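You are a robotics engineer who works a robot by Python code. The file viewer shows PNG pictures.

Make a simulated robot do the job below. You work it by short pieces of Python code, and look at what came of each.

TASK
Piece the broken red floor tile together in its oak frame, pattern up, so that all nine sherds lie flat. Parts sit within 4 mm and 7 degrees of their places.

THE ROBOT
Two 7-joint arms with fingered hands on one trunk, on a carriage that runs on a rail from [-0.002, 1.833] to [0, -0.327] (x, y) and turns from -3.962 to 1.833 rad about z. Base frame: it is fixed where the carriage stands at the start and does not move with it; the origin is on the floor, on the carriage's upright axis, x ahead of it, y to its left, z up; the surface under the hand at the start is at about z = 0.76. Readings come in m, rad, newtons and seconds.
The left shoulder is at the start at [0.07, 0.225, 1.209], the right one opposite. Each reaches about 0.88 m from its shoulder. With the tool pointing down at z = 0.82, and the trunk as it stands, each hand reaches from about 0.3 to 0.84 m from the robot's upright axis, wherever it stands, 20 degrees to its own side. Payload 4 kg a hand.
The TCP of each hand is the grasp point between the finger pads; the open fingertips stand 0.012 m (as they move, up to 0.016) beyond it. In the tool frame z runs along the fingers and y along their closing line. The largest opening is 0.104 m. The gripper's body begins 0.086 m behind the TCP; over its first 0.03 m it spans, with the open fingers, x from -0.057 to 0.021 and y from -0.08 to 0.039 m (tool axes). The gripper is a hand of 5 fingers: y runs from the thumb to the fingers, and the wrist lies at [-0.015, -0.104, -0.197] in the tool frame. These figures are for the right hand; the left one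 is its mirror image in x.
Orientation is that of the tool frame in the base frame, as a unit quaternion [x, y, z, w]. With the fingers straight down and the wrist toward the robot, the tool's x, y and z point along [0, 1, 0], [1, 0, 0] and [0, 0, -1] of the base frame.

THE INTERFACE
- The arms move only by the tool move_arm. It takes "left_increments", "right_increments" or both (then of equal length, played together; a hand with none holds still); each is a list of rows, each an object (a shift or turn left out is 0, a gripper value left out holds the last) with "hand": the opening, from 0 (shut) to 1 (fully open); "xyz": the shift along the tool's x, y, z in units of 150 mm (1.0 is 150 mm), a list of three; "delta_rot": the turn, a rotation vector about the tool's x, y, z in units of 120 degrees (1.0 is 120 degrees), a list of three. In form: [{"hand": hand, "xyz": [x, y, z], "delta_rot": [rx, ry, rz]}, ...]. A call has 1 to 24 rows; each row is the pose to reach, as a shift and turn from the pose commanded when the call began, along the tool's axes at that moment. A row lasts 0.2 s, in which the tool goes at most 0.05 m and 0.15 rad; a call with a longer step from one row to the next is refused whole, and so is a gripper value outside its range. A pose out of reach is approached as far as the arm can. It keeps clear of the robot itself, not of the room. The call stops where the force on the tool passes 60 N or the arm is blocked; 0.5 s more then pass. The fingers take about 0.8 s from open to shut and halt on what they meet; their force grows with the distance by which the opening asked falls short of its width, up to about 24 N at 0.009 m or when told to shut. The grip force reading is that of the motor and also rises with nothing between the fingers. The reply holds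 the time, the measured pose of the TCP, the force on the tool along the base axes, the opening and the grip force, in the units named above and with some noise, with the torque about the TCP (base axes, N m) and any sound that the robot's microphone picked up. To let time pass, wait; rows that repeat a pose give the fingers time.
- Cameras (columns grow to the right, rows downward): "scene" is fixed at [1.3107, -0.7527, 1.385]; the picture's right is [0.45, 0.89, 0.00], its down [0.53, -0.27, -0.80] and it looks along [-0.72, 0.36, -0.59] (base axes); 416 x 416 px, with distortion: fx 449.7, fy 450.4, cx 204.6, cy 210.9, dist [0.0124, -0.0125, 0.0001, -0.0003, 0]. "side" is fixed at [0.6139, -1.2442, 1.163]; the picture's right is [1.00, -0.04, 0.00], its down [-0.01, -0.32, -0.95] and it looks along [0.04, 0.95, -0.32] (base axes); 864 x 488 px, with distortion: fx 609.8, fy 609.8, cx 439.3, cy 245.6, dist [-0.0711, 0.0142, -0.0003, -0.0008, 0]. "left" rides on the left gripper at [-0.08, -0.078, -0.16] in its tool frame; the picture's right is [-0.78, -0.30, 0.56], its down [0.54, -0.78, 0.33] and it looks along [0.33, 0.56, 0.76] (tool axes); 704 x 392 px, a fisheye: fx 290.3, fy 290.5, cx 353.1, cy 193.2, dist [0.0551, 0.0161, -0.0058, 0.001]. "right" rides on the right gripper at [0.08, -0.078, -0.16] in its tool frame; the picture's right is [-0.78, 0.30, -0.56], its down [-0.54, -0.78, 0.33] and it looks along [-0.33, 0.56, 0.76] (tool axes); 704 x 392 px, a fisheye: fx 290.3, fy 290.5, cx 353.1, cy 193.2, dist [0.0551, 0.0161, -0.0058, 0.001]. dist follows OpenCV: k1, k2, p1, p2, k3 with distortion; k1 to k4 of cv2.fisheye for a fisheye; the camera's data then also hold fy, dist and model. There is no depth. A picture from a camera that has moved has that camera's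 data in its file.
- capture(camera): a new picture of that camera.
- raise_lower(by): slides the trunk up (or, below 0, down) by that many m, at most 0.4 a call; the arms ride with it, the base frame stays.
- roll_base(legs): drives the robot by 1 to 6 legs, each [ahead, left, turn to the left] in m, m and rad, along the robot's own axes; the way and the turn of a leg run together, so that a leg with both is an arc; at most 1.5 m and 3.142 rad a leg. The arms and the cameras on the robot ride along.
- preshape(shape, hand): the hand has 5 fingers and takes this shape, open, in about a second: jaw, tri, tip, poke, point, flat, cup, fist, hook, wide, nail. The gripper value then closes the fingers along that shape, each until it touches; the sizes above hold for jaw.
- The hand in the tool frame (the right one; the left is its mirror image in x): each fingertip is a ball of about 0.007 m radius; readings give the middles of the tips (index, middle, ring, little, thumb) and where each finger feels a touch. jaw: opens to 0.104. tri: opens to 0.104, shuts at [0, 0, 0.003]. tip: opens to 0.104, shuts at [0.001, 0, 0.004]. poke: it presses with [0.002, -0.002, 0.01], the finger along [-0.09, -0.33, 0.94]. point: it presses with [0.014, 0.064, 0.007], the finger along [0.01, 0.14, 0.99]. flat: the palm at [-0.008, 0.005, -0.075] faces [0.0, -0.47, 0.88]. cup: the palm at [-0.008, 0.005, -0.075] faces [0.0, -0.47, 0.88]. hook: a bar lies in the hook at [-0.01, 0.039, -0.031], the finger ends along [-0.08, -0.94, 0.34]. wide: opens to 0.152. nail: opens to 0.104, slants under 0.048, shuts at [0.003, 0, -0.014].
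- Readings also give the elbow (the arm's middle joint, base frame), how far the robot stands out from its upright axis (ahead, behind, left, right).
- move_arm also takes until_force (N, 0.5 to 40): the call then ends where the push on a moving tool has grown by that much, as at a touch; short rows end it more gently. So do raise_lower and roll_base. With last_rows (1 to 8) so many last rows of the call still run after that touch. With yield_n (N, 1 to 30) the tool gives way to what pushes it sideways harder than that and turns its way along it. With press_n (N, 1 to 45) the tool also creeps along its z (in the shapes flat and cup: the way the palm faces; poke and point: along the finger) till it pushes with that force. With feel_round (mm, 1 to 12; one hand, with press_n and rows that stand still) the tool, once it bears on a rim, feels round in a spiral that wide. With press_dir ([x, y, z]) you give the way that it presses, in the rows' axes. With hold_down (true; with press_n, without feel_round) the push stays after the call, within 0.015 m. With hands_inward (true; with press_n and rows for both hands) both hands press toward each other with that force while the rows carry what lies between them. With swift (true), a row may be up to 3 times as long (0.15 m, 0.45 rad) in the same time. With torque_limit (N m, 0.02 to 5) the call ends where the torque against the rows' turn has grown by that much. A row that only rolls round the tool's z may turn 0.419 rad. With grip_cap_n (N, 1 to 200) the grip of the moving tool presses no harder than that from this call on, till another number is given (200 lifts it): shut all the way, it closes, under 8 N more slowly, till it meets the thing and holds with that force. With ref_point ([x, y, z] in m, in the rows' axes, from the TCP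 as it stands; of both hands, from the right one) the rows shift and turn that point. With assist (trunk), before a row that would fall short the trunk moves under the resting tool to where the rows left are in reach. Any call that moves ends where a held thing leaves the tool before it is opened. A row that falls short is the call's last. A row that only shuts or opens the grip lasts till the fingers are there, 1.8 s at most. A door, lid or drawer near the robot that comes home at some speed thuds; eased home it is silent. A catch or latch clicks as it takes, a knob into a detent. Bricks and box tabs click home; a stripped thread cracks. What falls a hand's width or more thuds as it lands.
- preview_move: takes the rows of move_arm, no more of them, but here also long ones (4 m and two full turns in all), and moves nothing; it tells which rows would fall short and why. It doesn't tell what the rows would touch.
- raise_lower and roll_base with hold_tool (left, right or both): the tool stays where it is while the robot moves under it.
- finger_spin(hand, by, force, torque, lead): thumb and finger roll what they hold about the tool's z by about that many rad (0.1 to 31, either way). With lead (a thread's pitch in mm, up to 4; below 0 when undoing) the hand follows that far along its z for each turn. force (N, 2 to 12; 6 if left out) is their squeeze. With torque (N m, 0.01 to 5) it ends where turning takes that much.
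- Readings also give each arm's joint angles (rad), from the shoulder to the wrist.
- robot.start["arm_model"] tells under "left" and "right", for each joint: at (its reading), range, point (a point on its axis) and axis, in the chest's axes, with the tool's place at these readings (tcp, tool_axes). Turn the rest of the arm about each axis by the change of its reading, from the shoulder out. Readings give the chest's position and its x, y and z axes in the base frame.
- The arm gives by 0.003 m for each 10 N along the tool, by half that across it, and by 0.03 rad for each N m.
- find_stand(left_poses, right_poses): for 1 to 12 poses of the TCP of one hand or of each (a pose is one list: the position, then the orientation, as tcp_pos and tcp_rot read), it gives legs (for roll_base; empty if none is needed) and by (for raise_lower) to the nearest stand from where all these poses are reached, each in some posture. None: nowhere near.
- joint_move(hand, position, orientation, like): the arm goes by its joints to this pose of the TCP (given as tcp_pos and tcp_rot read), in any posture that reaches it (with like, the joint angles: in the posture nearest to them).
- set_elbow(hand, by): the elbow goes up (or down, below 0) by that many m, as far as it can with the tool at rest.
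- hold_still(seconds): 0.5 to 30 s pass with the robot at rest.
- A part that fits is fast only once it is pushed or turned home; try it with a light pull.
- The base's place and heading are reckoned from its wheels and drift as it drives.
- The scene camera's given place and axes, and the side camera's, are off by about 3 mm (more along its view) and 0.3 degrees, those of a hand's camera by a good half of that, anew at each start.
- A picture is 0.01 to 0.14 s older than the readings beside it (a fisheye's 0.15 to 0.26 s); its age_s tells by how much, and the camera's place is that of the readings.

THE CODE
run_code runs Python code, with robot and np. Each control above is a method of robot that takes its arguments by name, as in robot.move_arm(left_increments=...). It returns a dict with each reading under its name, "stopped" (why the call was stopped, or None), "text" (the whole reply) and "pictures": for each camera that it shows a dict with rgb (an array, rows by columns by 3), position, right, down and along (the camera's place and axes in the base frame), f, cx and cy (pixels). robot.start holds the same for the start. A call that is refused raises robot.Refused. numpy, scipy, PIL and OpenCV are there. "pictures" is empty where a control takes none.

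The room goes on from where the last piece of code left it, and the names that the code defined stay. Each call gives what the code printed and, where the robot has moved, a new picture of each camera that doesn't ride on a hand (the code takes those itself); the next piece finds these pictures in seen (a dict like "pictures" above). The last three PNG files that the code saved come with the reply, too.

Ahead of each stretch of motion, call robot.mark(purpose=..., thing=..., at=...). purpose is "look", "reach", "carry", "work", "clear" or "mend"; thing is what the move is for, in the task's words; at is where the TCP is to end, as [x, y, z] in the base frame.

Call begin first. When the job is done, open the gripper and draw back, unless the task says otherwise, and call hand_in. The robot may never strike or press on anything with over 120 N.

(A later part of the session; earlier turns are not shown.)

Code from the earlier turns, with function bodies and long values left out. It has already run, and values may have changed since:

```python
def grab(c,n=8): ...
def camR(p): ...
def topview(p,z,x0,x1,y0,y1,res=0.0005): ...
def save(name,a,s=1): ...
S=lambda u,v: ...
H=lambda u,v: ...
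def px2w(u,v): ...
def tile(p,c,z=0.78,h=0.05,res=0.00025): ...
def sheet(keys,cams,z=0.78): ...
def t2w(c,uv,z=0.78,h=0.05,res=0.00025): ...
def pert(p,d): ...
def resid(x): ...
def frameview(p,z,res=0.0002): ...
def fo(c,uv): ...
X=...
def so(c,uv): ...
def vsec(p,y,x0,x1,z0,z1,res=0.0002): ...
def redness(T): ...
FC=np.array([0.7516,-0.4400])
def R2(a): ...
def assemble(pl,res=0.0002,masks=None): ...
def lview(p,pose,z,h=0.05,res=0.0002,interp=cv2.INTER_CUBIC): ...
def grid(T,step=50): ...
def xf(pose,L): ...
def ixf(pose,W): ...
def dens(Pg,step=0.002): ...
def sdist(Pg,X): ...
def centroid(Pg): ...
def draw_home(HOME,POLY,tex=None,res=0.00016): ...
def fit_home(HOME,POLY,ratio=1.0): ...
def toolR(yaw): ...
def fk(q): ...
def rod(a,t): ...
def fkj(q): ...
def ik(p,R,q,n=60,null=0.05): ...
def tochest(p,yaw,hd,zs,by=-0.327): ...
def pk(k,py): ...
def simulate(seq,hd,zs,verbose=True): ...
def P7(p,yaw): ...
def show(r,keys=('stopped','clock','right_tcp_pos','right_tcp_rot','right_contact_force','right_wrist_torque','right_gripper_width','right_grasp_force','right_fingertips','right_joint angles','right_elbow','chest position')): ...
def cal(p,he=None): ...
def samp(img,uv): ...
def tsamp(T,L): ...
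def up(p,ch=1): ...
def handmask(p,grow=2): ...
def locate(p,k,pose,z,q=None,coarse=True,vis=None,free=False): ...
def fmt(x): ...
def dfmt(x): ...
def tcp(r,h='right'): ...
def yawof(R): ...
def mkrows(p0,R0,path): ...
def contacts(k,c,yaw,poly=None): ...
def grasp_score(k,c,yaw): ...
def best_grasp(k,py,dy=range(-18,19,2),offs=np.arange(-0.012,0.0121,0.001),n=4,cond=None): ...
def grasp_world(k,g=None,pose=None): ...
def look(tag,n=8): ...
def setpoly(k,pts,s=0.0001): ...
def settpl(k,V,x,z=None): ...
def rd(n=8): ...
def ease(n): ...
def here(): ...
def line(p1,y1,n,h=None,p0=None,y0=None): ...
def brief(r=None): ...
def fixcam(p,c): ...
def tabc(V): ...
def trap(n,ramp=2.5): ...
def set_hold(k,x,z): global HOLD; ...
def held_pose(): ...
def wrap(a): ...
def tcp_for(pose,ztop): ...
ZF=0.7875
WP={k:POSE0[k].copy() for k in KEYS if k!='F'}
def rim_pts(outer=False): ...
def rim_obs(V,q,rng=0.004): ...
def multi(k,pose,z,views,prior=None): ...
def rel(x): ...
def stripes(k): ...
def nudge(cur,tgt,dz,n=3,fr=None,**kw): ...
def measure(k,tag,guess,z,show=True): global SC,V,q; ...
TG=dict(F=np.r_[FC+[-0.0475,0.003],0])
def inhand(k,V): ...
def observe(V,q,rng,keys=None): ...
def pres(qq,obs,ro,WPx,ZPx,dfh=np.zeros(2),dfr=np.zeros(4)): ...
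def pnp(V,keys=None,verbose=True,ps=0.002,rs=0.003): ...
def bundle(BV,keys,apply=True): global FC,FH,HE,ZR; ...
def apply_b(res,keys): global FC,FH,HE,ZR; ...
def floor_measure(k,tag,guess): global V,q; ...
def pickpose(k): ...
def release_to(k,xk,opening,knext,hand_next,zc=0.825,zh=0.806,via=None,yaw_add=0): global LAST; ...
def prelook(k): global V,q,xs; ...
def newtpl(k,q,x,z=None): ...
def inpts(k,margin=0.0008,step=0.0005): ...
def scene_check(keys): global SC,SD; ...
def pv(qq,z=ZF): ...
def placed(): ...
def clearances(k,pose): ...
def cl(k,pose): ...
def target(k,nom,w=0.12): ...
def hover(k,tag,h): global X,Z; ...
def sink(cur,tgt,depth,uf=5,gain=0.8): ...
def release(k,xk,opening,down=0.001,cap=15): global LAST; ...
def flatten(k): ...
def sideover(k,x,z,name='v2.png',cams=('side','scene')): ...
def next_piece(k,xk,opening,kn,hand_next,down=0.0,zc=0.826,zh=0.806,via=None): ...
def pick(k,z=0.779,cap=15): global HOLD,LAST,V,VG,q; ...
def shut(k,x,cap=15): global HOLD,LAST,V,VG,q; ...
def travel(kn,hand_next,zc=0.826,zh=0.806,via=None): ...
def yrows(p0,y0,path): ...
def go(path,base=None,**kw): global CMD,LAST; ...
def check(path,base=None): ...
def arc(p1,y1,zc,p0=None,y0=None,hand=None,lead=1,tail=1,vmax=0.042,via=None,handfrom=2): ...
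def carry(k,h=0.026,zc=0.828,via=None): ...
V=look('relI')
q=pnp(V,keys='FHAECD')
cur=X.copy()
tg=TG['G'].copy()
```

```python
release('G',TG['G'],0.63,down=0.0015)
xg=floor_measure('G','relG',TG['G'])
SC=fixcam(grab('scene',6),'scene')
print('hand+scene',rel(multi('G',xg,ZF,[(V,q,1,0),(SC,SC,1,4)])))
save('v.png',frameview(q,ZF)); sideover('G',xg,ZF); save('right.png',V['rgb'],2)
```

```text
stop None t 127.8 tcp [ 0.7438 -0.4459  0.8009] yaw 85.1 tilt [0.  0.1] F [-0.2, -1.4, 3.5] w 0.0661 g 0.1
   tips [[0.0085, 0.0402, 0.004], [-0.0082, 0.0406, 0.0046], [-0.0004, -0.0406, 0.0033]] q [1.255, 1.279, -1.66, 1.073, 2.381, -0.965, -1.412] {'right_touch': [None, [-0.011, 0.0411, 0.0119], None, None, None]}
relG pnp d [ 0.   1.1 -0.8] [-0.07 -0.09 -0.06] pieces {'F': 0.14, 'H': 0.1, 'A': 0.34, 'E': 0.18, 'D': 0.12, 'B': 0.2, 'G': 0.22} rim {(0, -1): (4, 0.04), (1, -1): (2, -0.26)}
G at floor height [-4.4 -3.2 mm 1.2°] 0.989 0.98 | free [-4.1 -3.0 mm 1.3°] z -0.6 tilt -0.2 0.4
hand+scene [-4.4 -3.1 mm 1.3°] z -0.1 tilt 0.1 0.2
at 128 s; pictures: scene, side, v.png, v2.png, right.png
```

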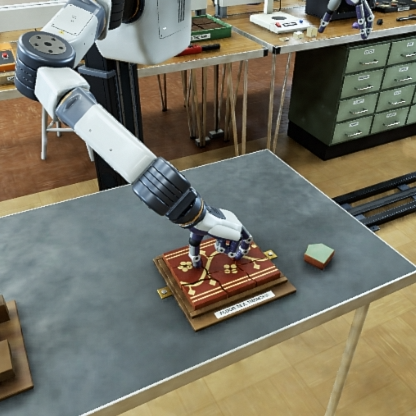

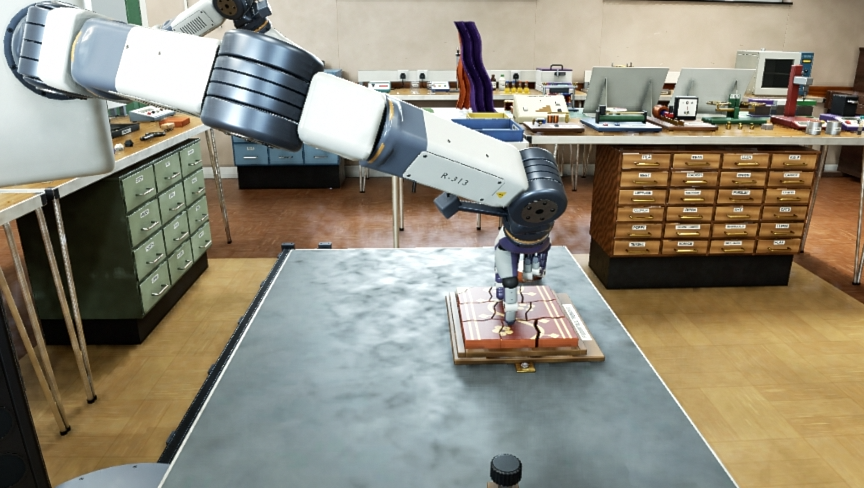

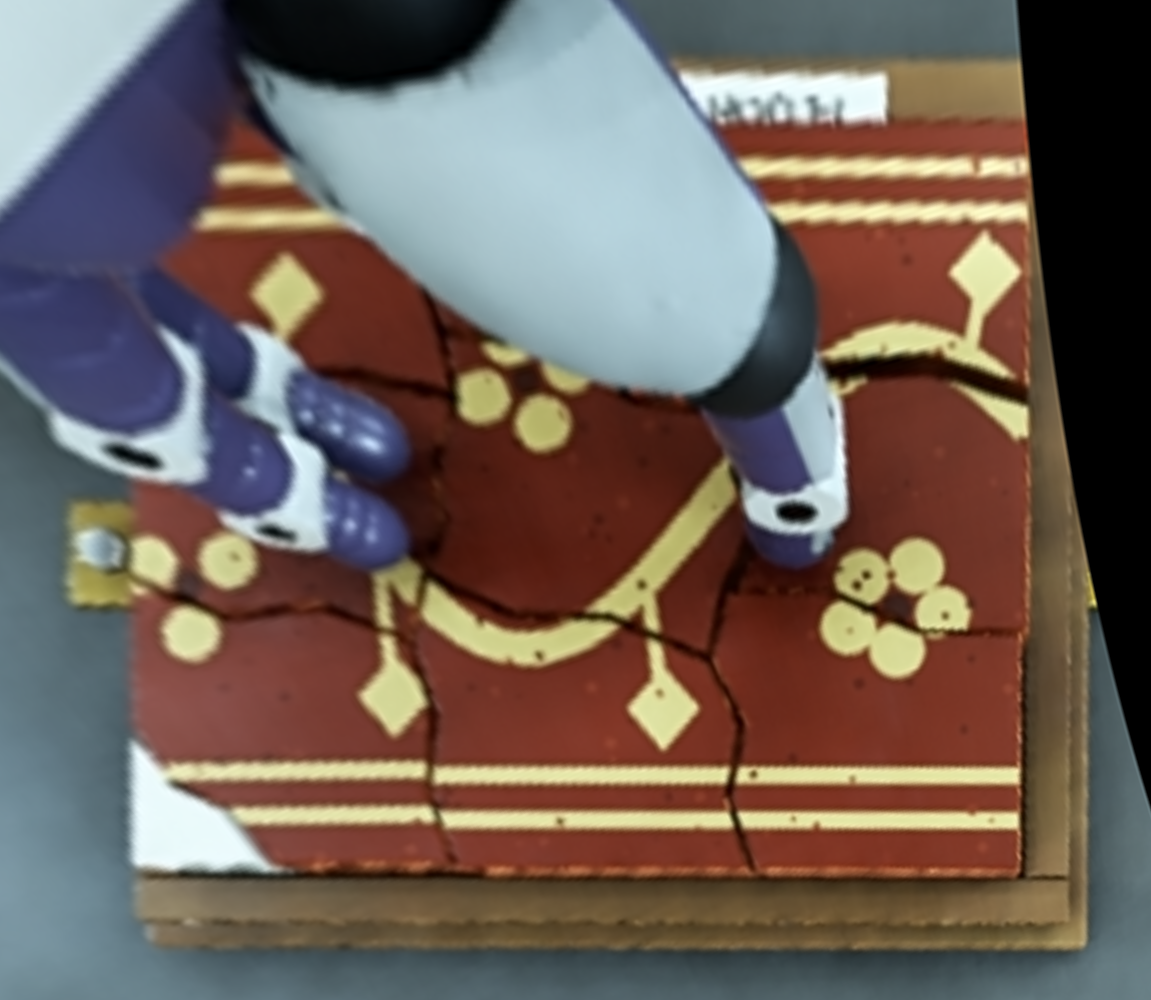

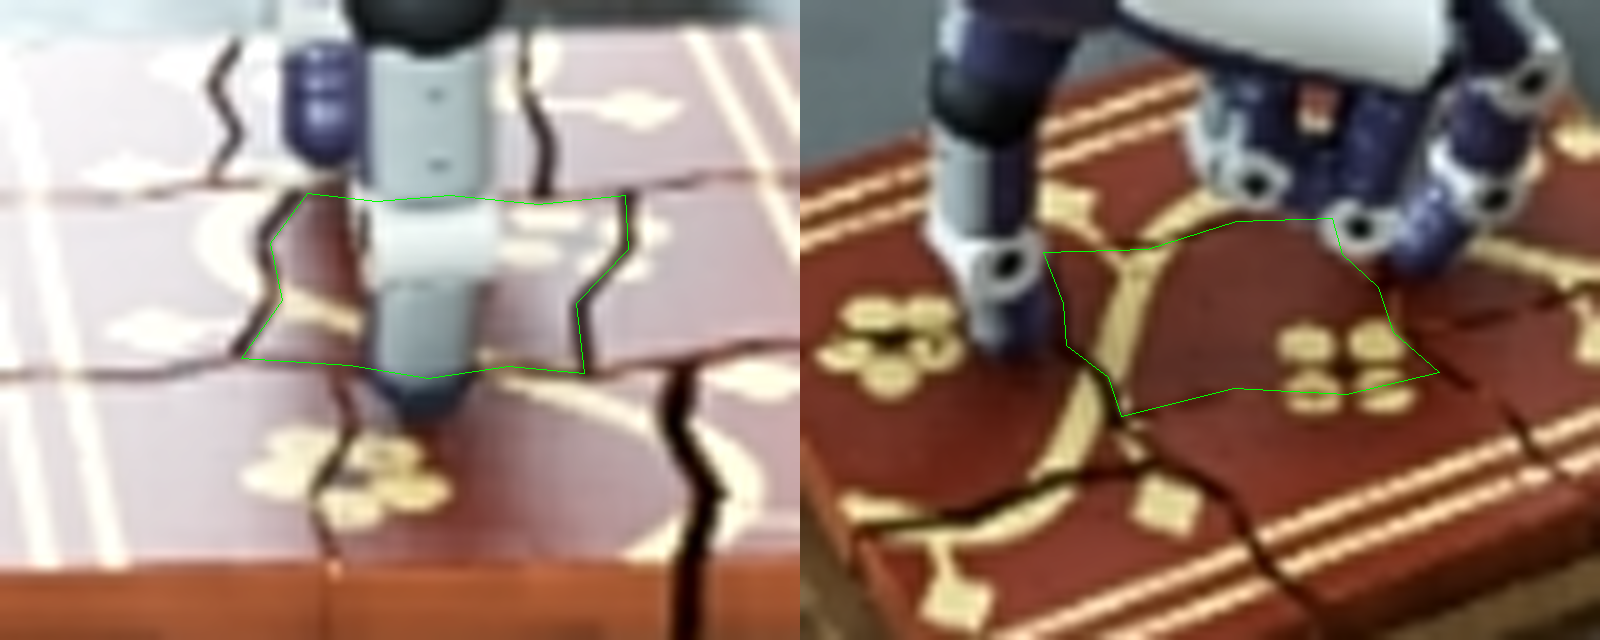

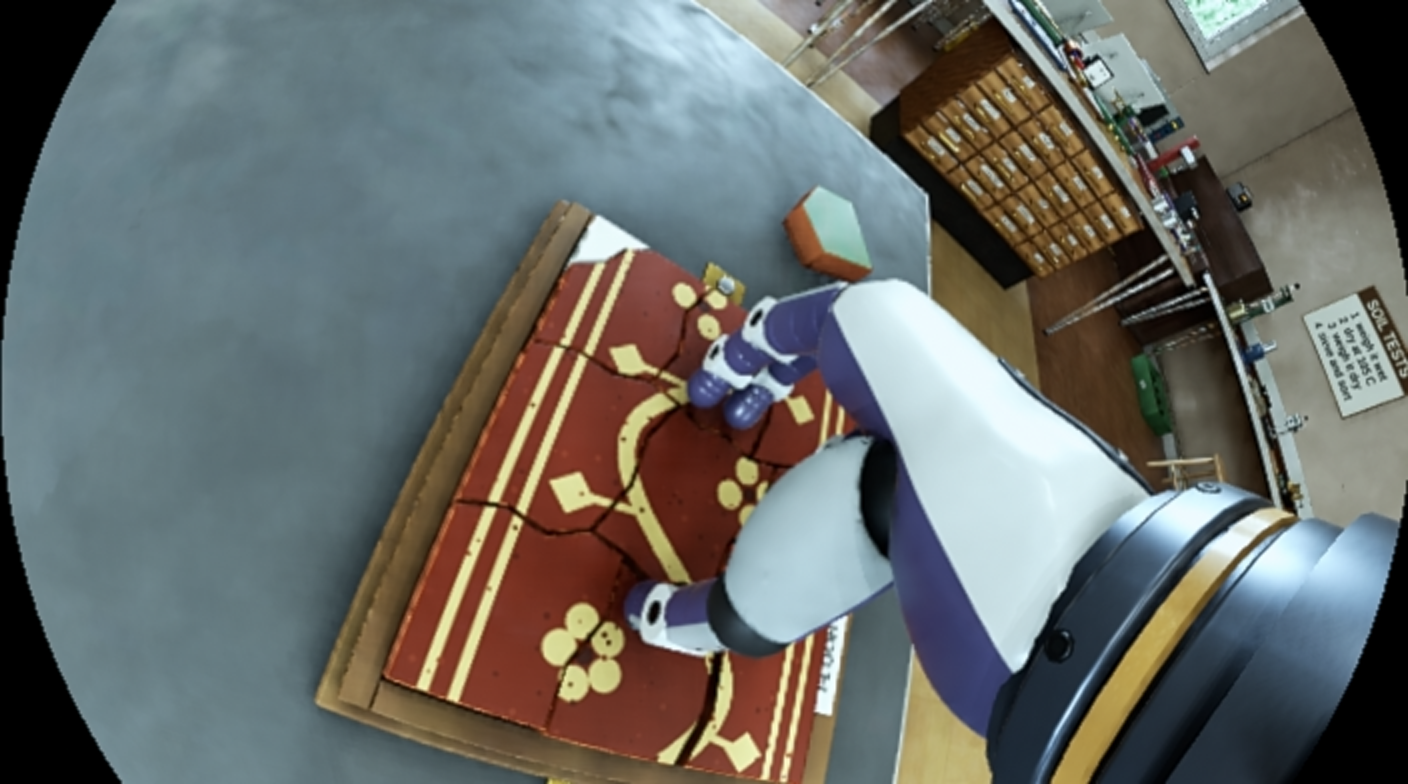

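```python
WP['G']=xg.copy()
p,y=here(); p1=np.array([0.67,-0.56,0.895]); y1=np.radians(20)
n=11; s=np.r_[0,0,trap(n)]; N=len(s); i=np.arange(1,N+1)
zz=p[2]+(p1[2]-p[2])*(lambda u:1-(1-u)**2)(np.clip((i-0.5)/(N-3),0,1))
path=[(np.r_[p[:2]+(p1-p)[:2]*t,z],y+(y1-y)*t,1.0 if j>=2 else None) for j,(t,z) in enumerate(zip(s,zz))]
print(np.round(zz,3))
if check(path) and np.abs(np.diff([y]+[t[1] for t in path])).max()<0.149:
    robot.mark(purpose='clear',thing='red floor tile in its oak frame',at=[float(v) for v in p1])
    go(path); brief()
    V=look('final'); q=pnp(V); SC=fixcam(grab('scene',8),'scene')
    for k in 'HFACGDEIB':
        x,cc,f=locate(V,k,WP[k],ZF,q=q,coarse=0.003)
        print(k,rel(multi(k,x,ZF,[(V,q,1,0),(SC,SC,1,4)])),'| flat fit',rel(x),round(cc,3),round(f,2))
    save('v.png',frameview(q,ZF)); save('right.png',V['rgb'],2)
    SD=grab('side',8); save('v2.png',np.clip(SD['rgb'][250:390,420:630],0,255).astype(np.uint8),6)
```

```text
[0.81  0.827 0.842 0.855 0.867 0.876 0.883 0.889 0.893 0.895 0.895 0.895
 0.895]
13 rows, max step 0.019 m 0.132 rad; every row is in reach
stop None t 130.7 tcp [ 0.6704 -0.558   0.8939] yaw 20.2 tilt [0.3 0.2] F [-0.5, 0.2, -0.6] w 0.0985 g 0.1
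   tips [[0.0085, 0.0601, 0.0027], [-0.0093, 0.059, 0.0044], [-0.0004, -0.0591, 0.0018]] q [1.407, 1.897, -1.642, 1.897, 1.286, -0.724, 0.433] {}
final pnp d [-2.8  0.8 -3.5] [ 0.13 -0.64  0.58] pieces {'F': 0.13, 'H': 0.17, 'A': 0.23, 'E': 0.45, 'C': 0.21, 'D': 0.14, 'B': 0.16, 'I': 0.5, 'G': 0.19} rim {(0, 1): (23, -0.08), (0, -1): (5, 0.09), (1, -1): (5, 0.12)}
H [-45.1 58.3 mm 1.3°] z 0.3 tilt 0.2 0.3 | flat fit [-45.0 58.3 mm 1.2°] 0.988 1.0
F [-47.7 3.3 mm -0.5°] z 0.0 tilt 0.1 0.2 | flat fit [-47.7 3.3 mm -0.6°] 0.991 1.0
A [-47.9 -59.1 mm 0.2°] z -0.3 tilt -0.4 0.2 | flat fit [-48.1 -59.1 mm 0.1°] 0.985 1.0
C [0.4 58.2 mm -1.5°] z 0.4 tilt 0.4 -0.4 | flat fit [0.5 58.2 mm -1.4°] 0.985 1.0
G [-4.2 -3.1 mm 1.2°] z 0.1 tilt 0.6 0.2 | flat fit [-4.1 -3.1 mm 1.2°] 0.98 1.0
D [-0.0 -62.7 mm -2.7°] z -0.2 tilt 0.3 0.0 | flat fit [-0.1 -62.7 mm -2.8°] 0.975 1.0
E [50.3 58.8 mm -0.1°] z 0.5 tilt 0.6 0.3 | flat fit [50.9 59.0 mm -0.2°] 0.964 0.99
I [44.9 0.7 mm 1.2°] z 0.4 tilt 0.3 0.2 | flat fit [45.3 0.7 mm 1.0°] 0.957 0.99
B [54.0 -60.8 mm -0.4°] z 0.1 tilt 0.4 0.2 | flat fit [54.1 -60.9 mm -0.6°] 0.961 0.96
at 131 s; pictures: scene, side, v.png, right.png, v2.png
```

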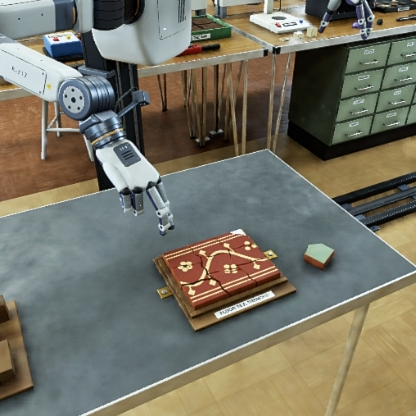

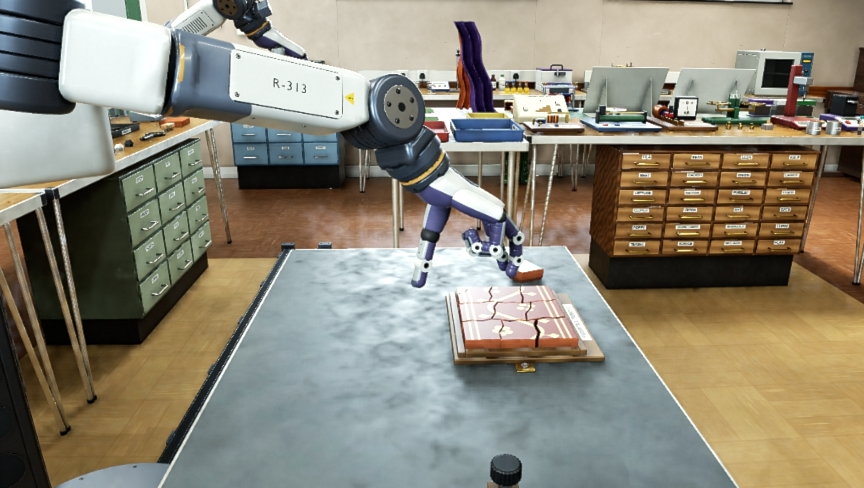

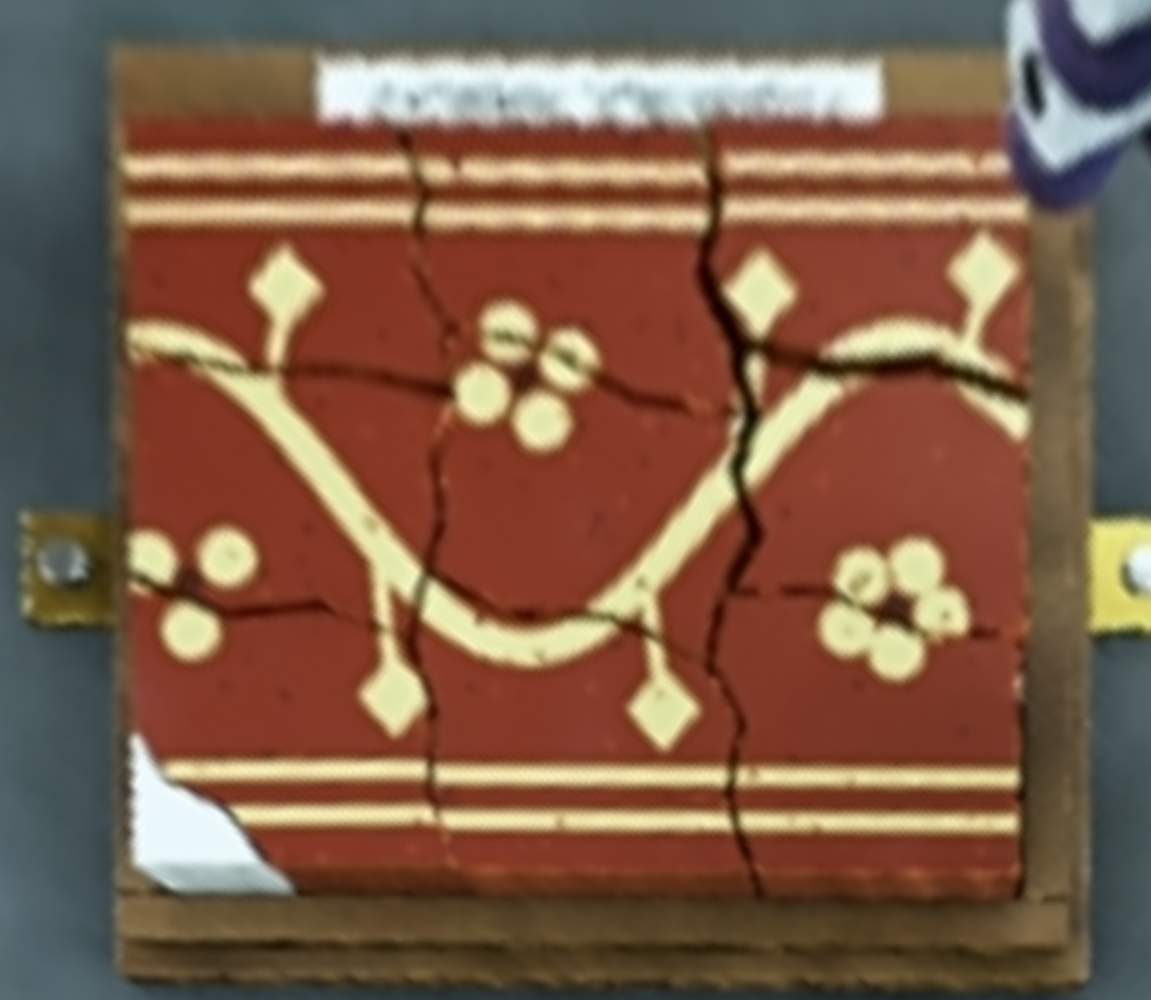

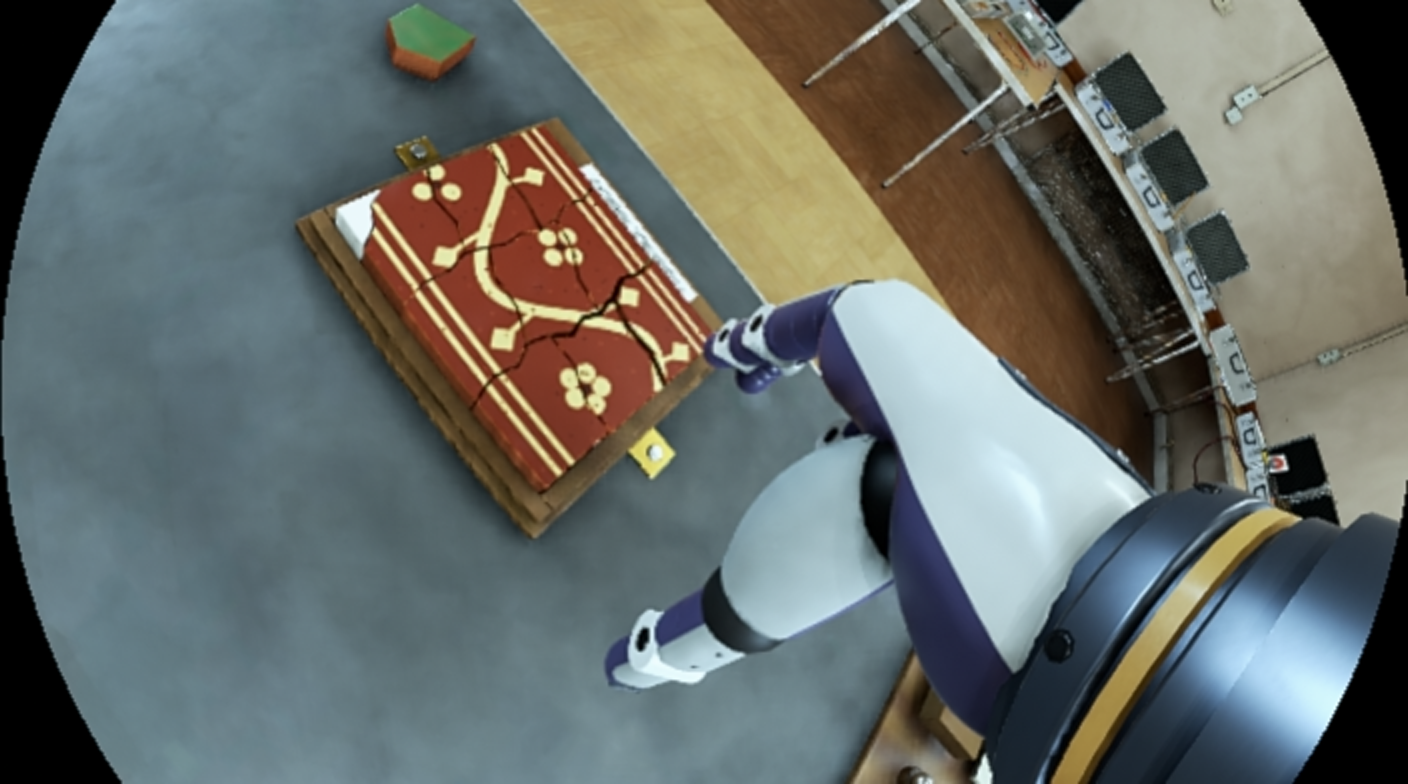

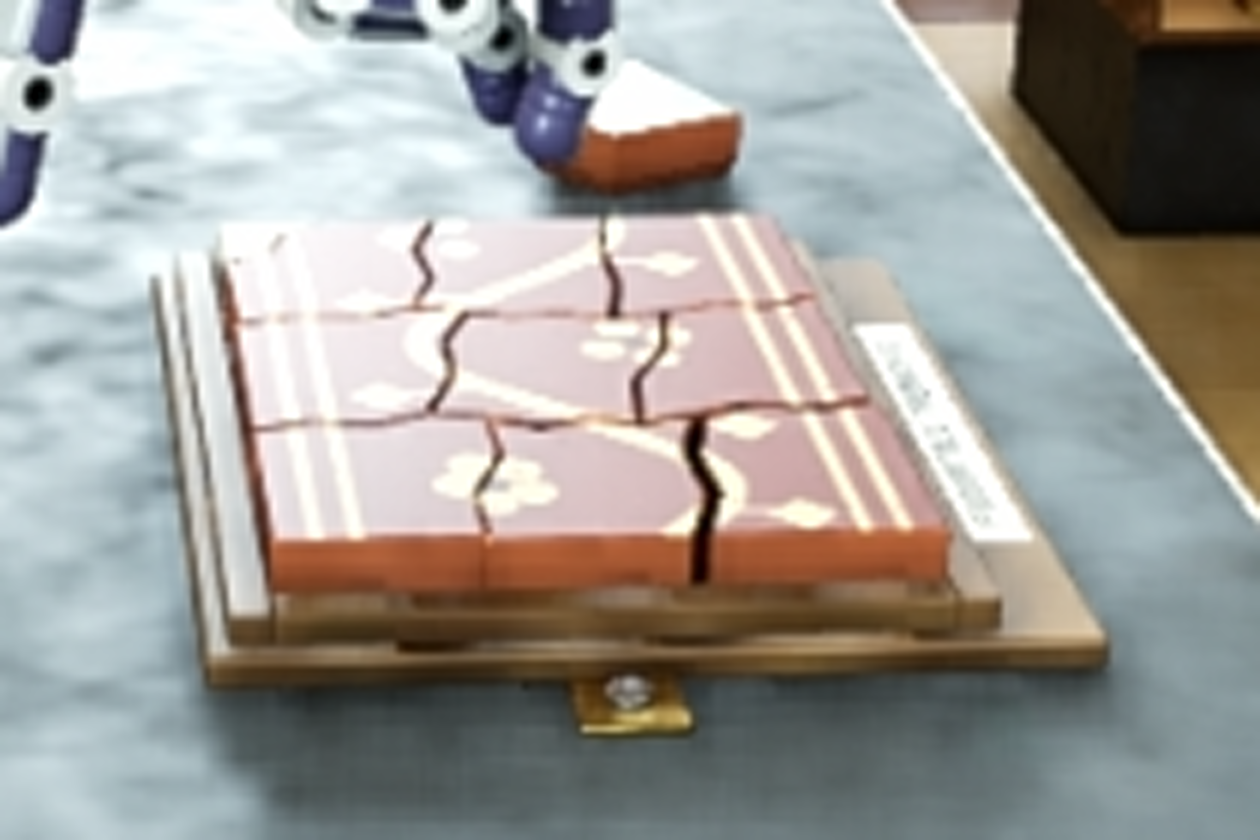

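```python
NOM=dict(H=(-45.1,58.2,0.9),F=(-47.4,3,0),A=(-47.1,-60.2,0.5),C=(0,58.1,0),D=(1.3,-61.1,-2.3),E=(49.8,58.1,-0.3),B=(52.4,-60,-0.4),I=(45.4,0.2,1.6))
for k,n_ in NOM.items():
    x,cc,f=locate(V,k,WP[k],ZF,q=q,coarse=0.003); m=multi(k,x,ZF,[(V,q,1,0),(SC,SC,1,4)])
    d=(m[:2]-FC)*1e3-np.array(n_[:2]); print(k,'off %.1f mm %.1f deg'%(np.hypot(*d),np.degrees(wrap(m[2]))-n_[2]))
print('G gaps',cl('G',WP['G']))
S0=robot.start['pictures']
save('v.png',np.hstack([S0['scene']['rgb'],np.clip(grab('scene',2)['rgb'],0,255).astype(np.uint8)]),2)
save('v2.png',np.vstack([S0['side']['rgb'],np.clip(grab('side',2)['rgb'],0,255).astype(np.uint8)]))
```

```text
H off 0.1 mm 0.4 deg
F off 0.4 mm -0.5 deg
A off 1.4 mm -0.3 deg
C off 0.4 mm -1.5 deg
D off 2.0 mm -0.4 deg
E off 0.9 mm 0.2 deg
B off 1.8 mm 0.0 deg
I off 0.7 mm -0.4 deg
G gaps {'F': 1.0, 'A': 0.8, 'E': 0.3, 'C': 0.9, 'D': 2.1, 'I': 0.9}
at 131 s; pictures: v.png, v2.png
```

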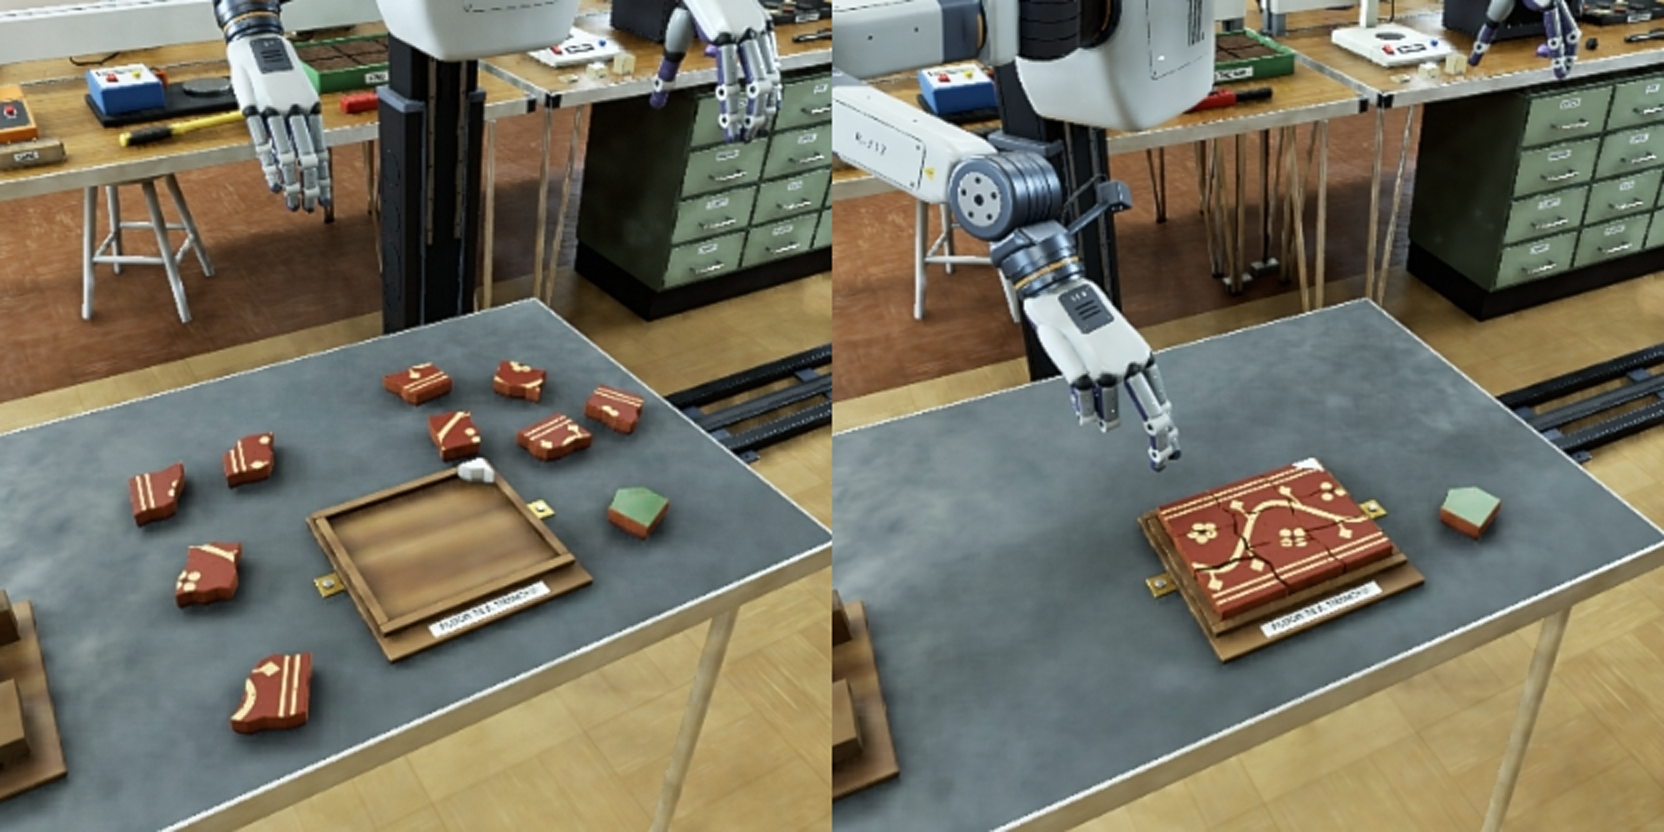

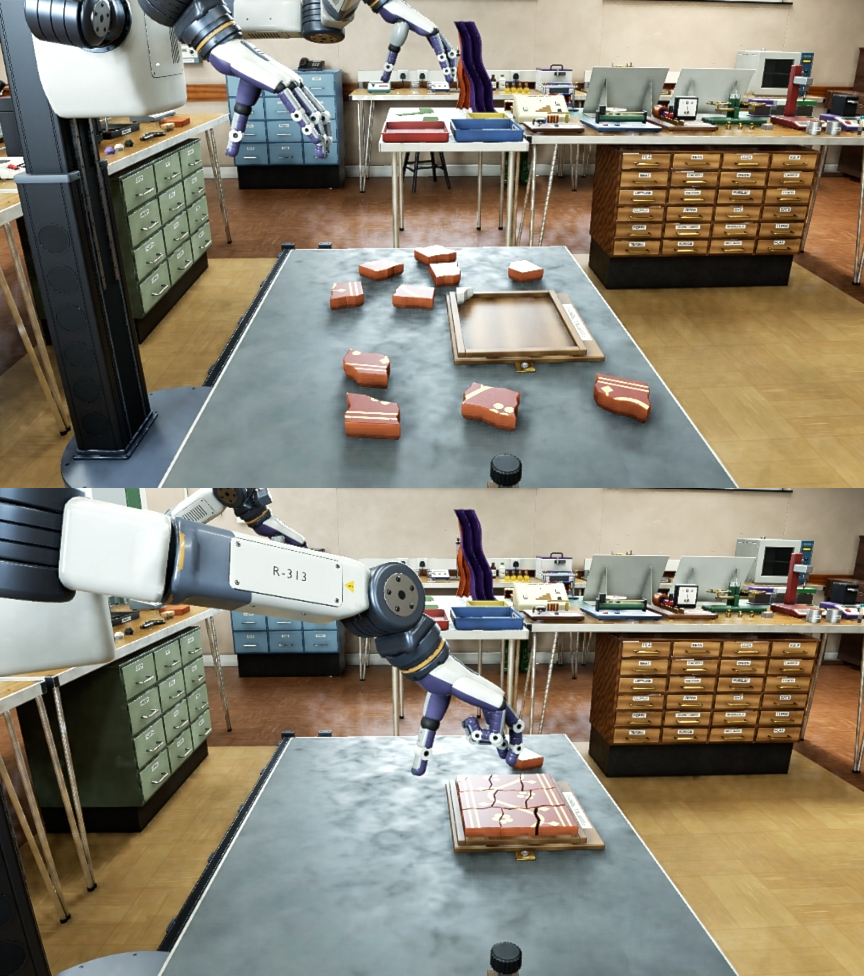

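Request:
hand_in()

```text
Handed in.
```

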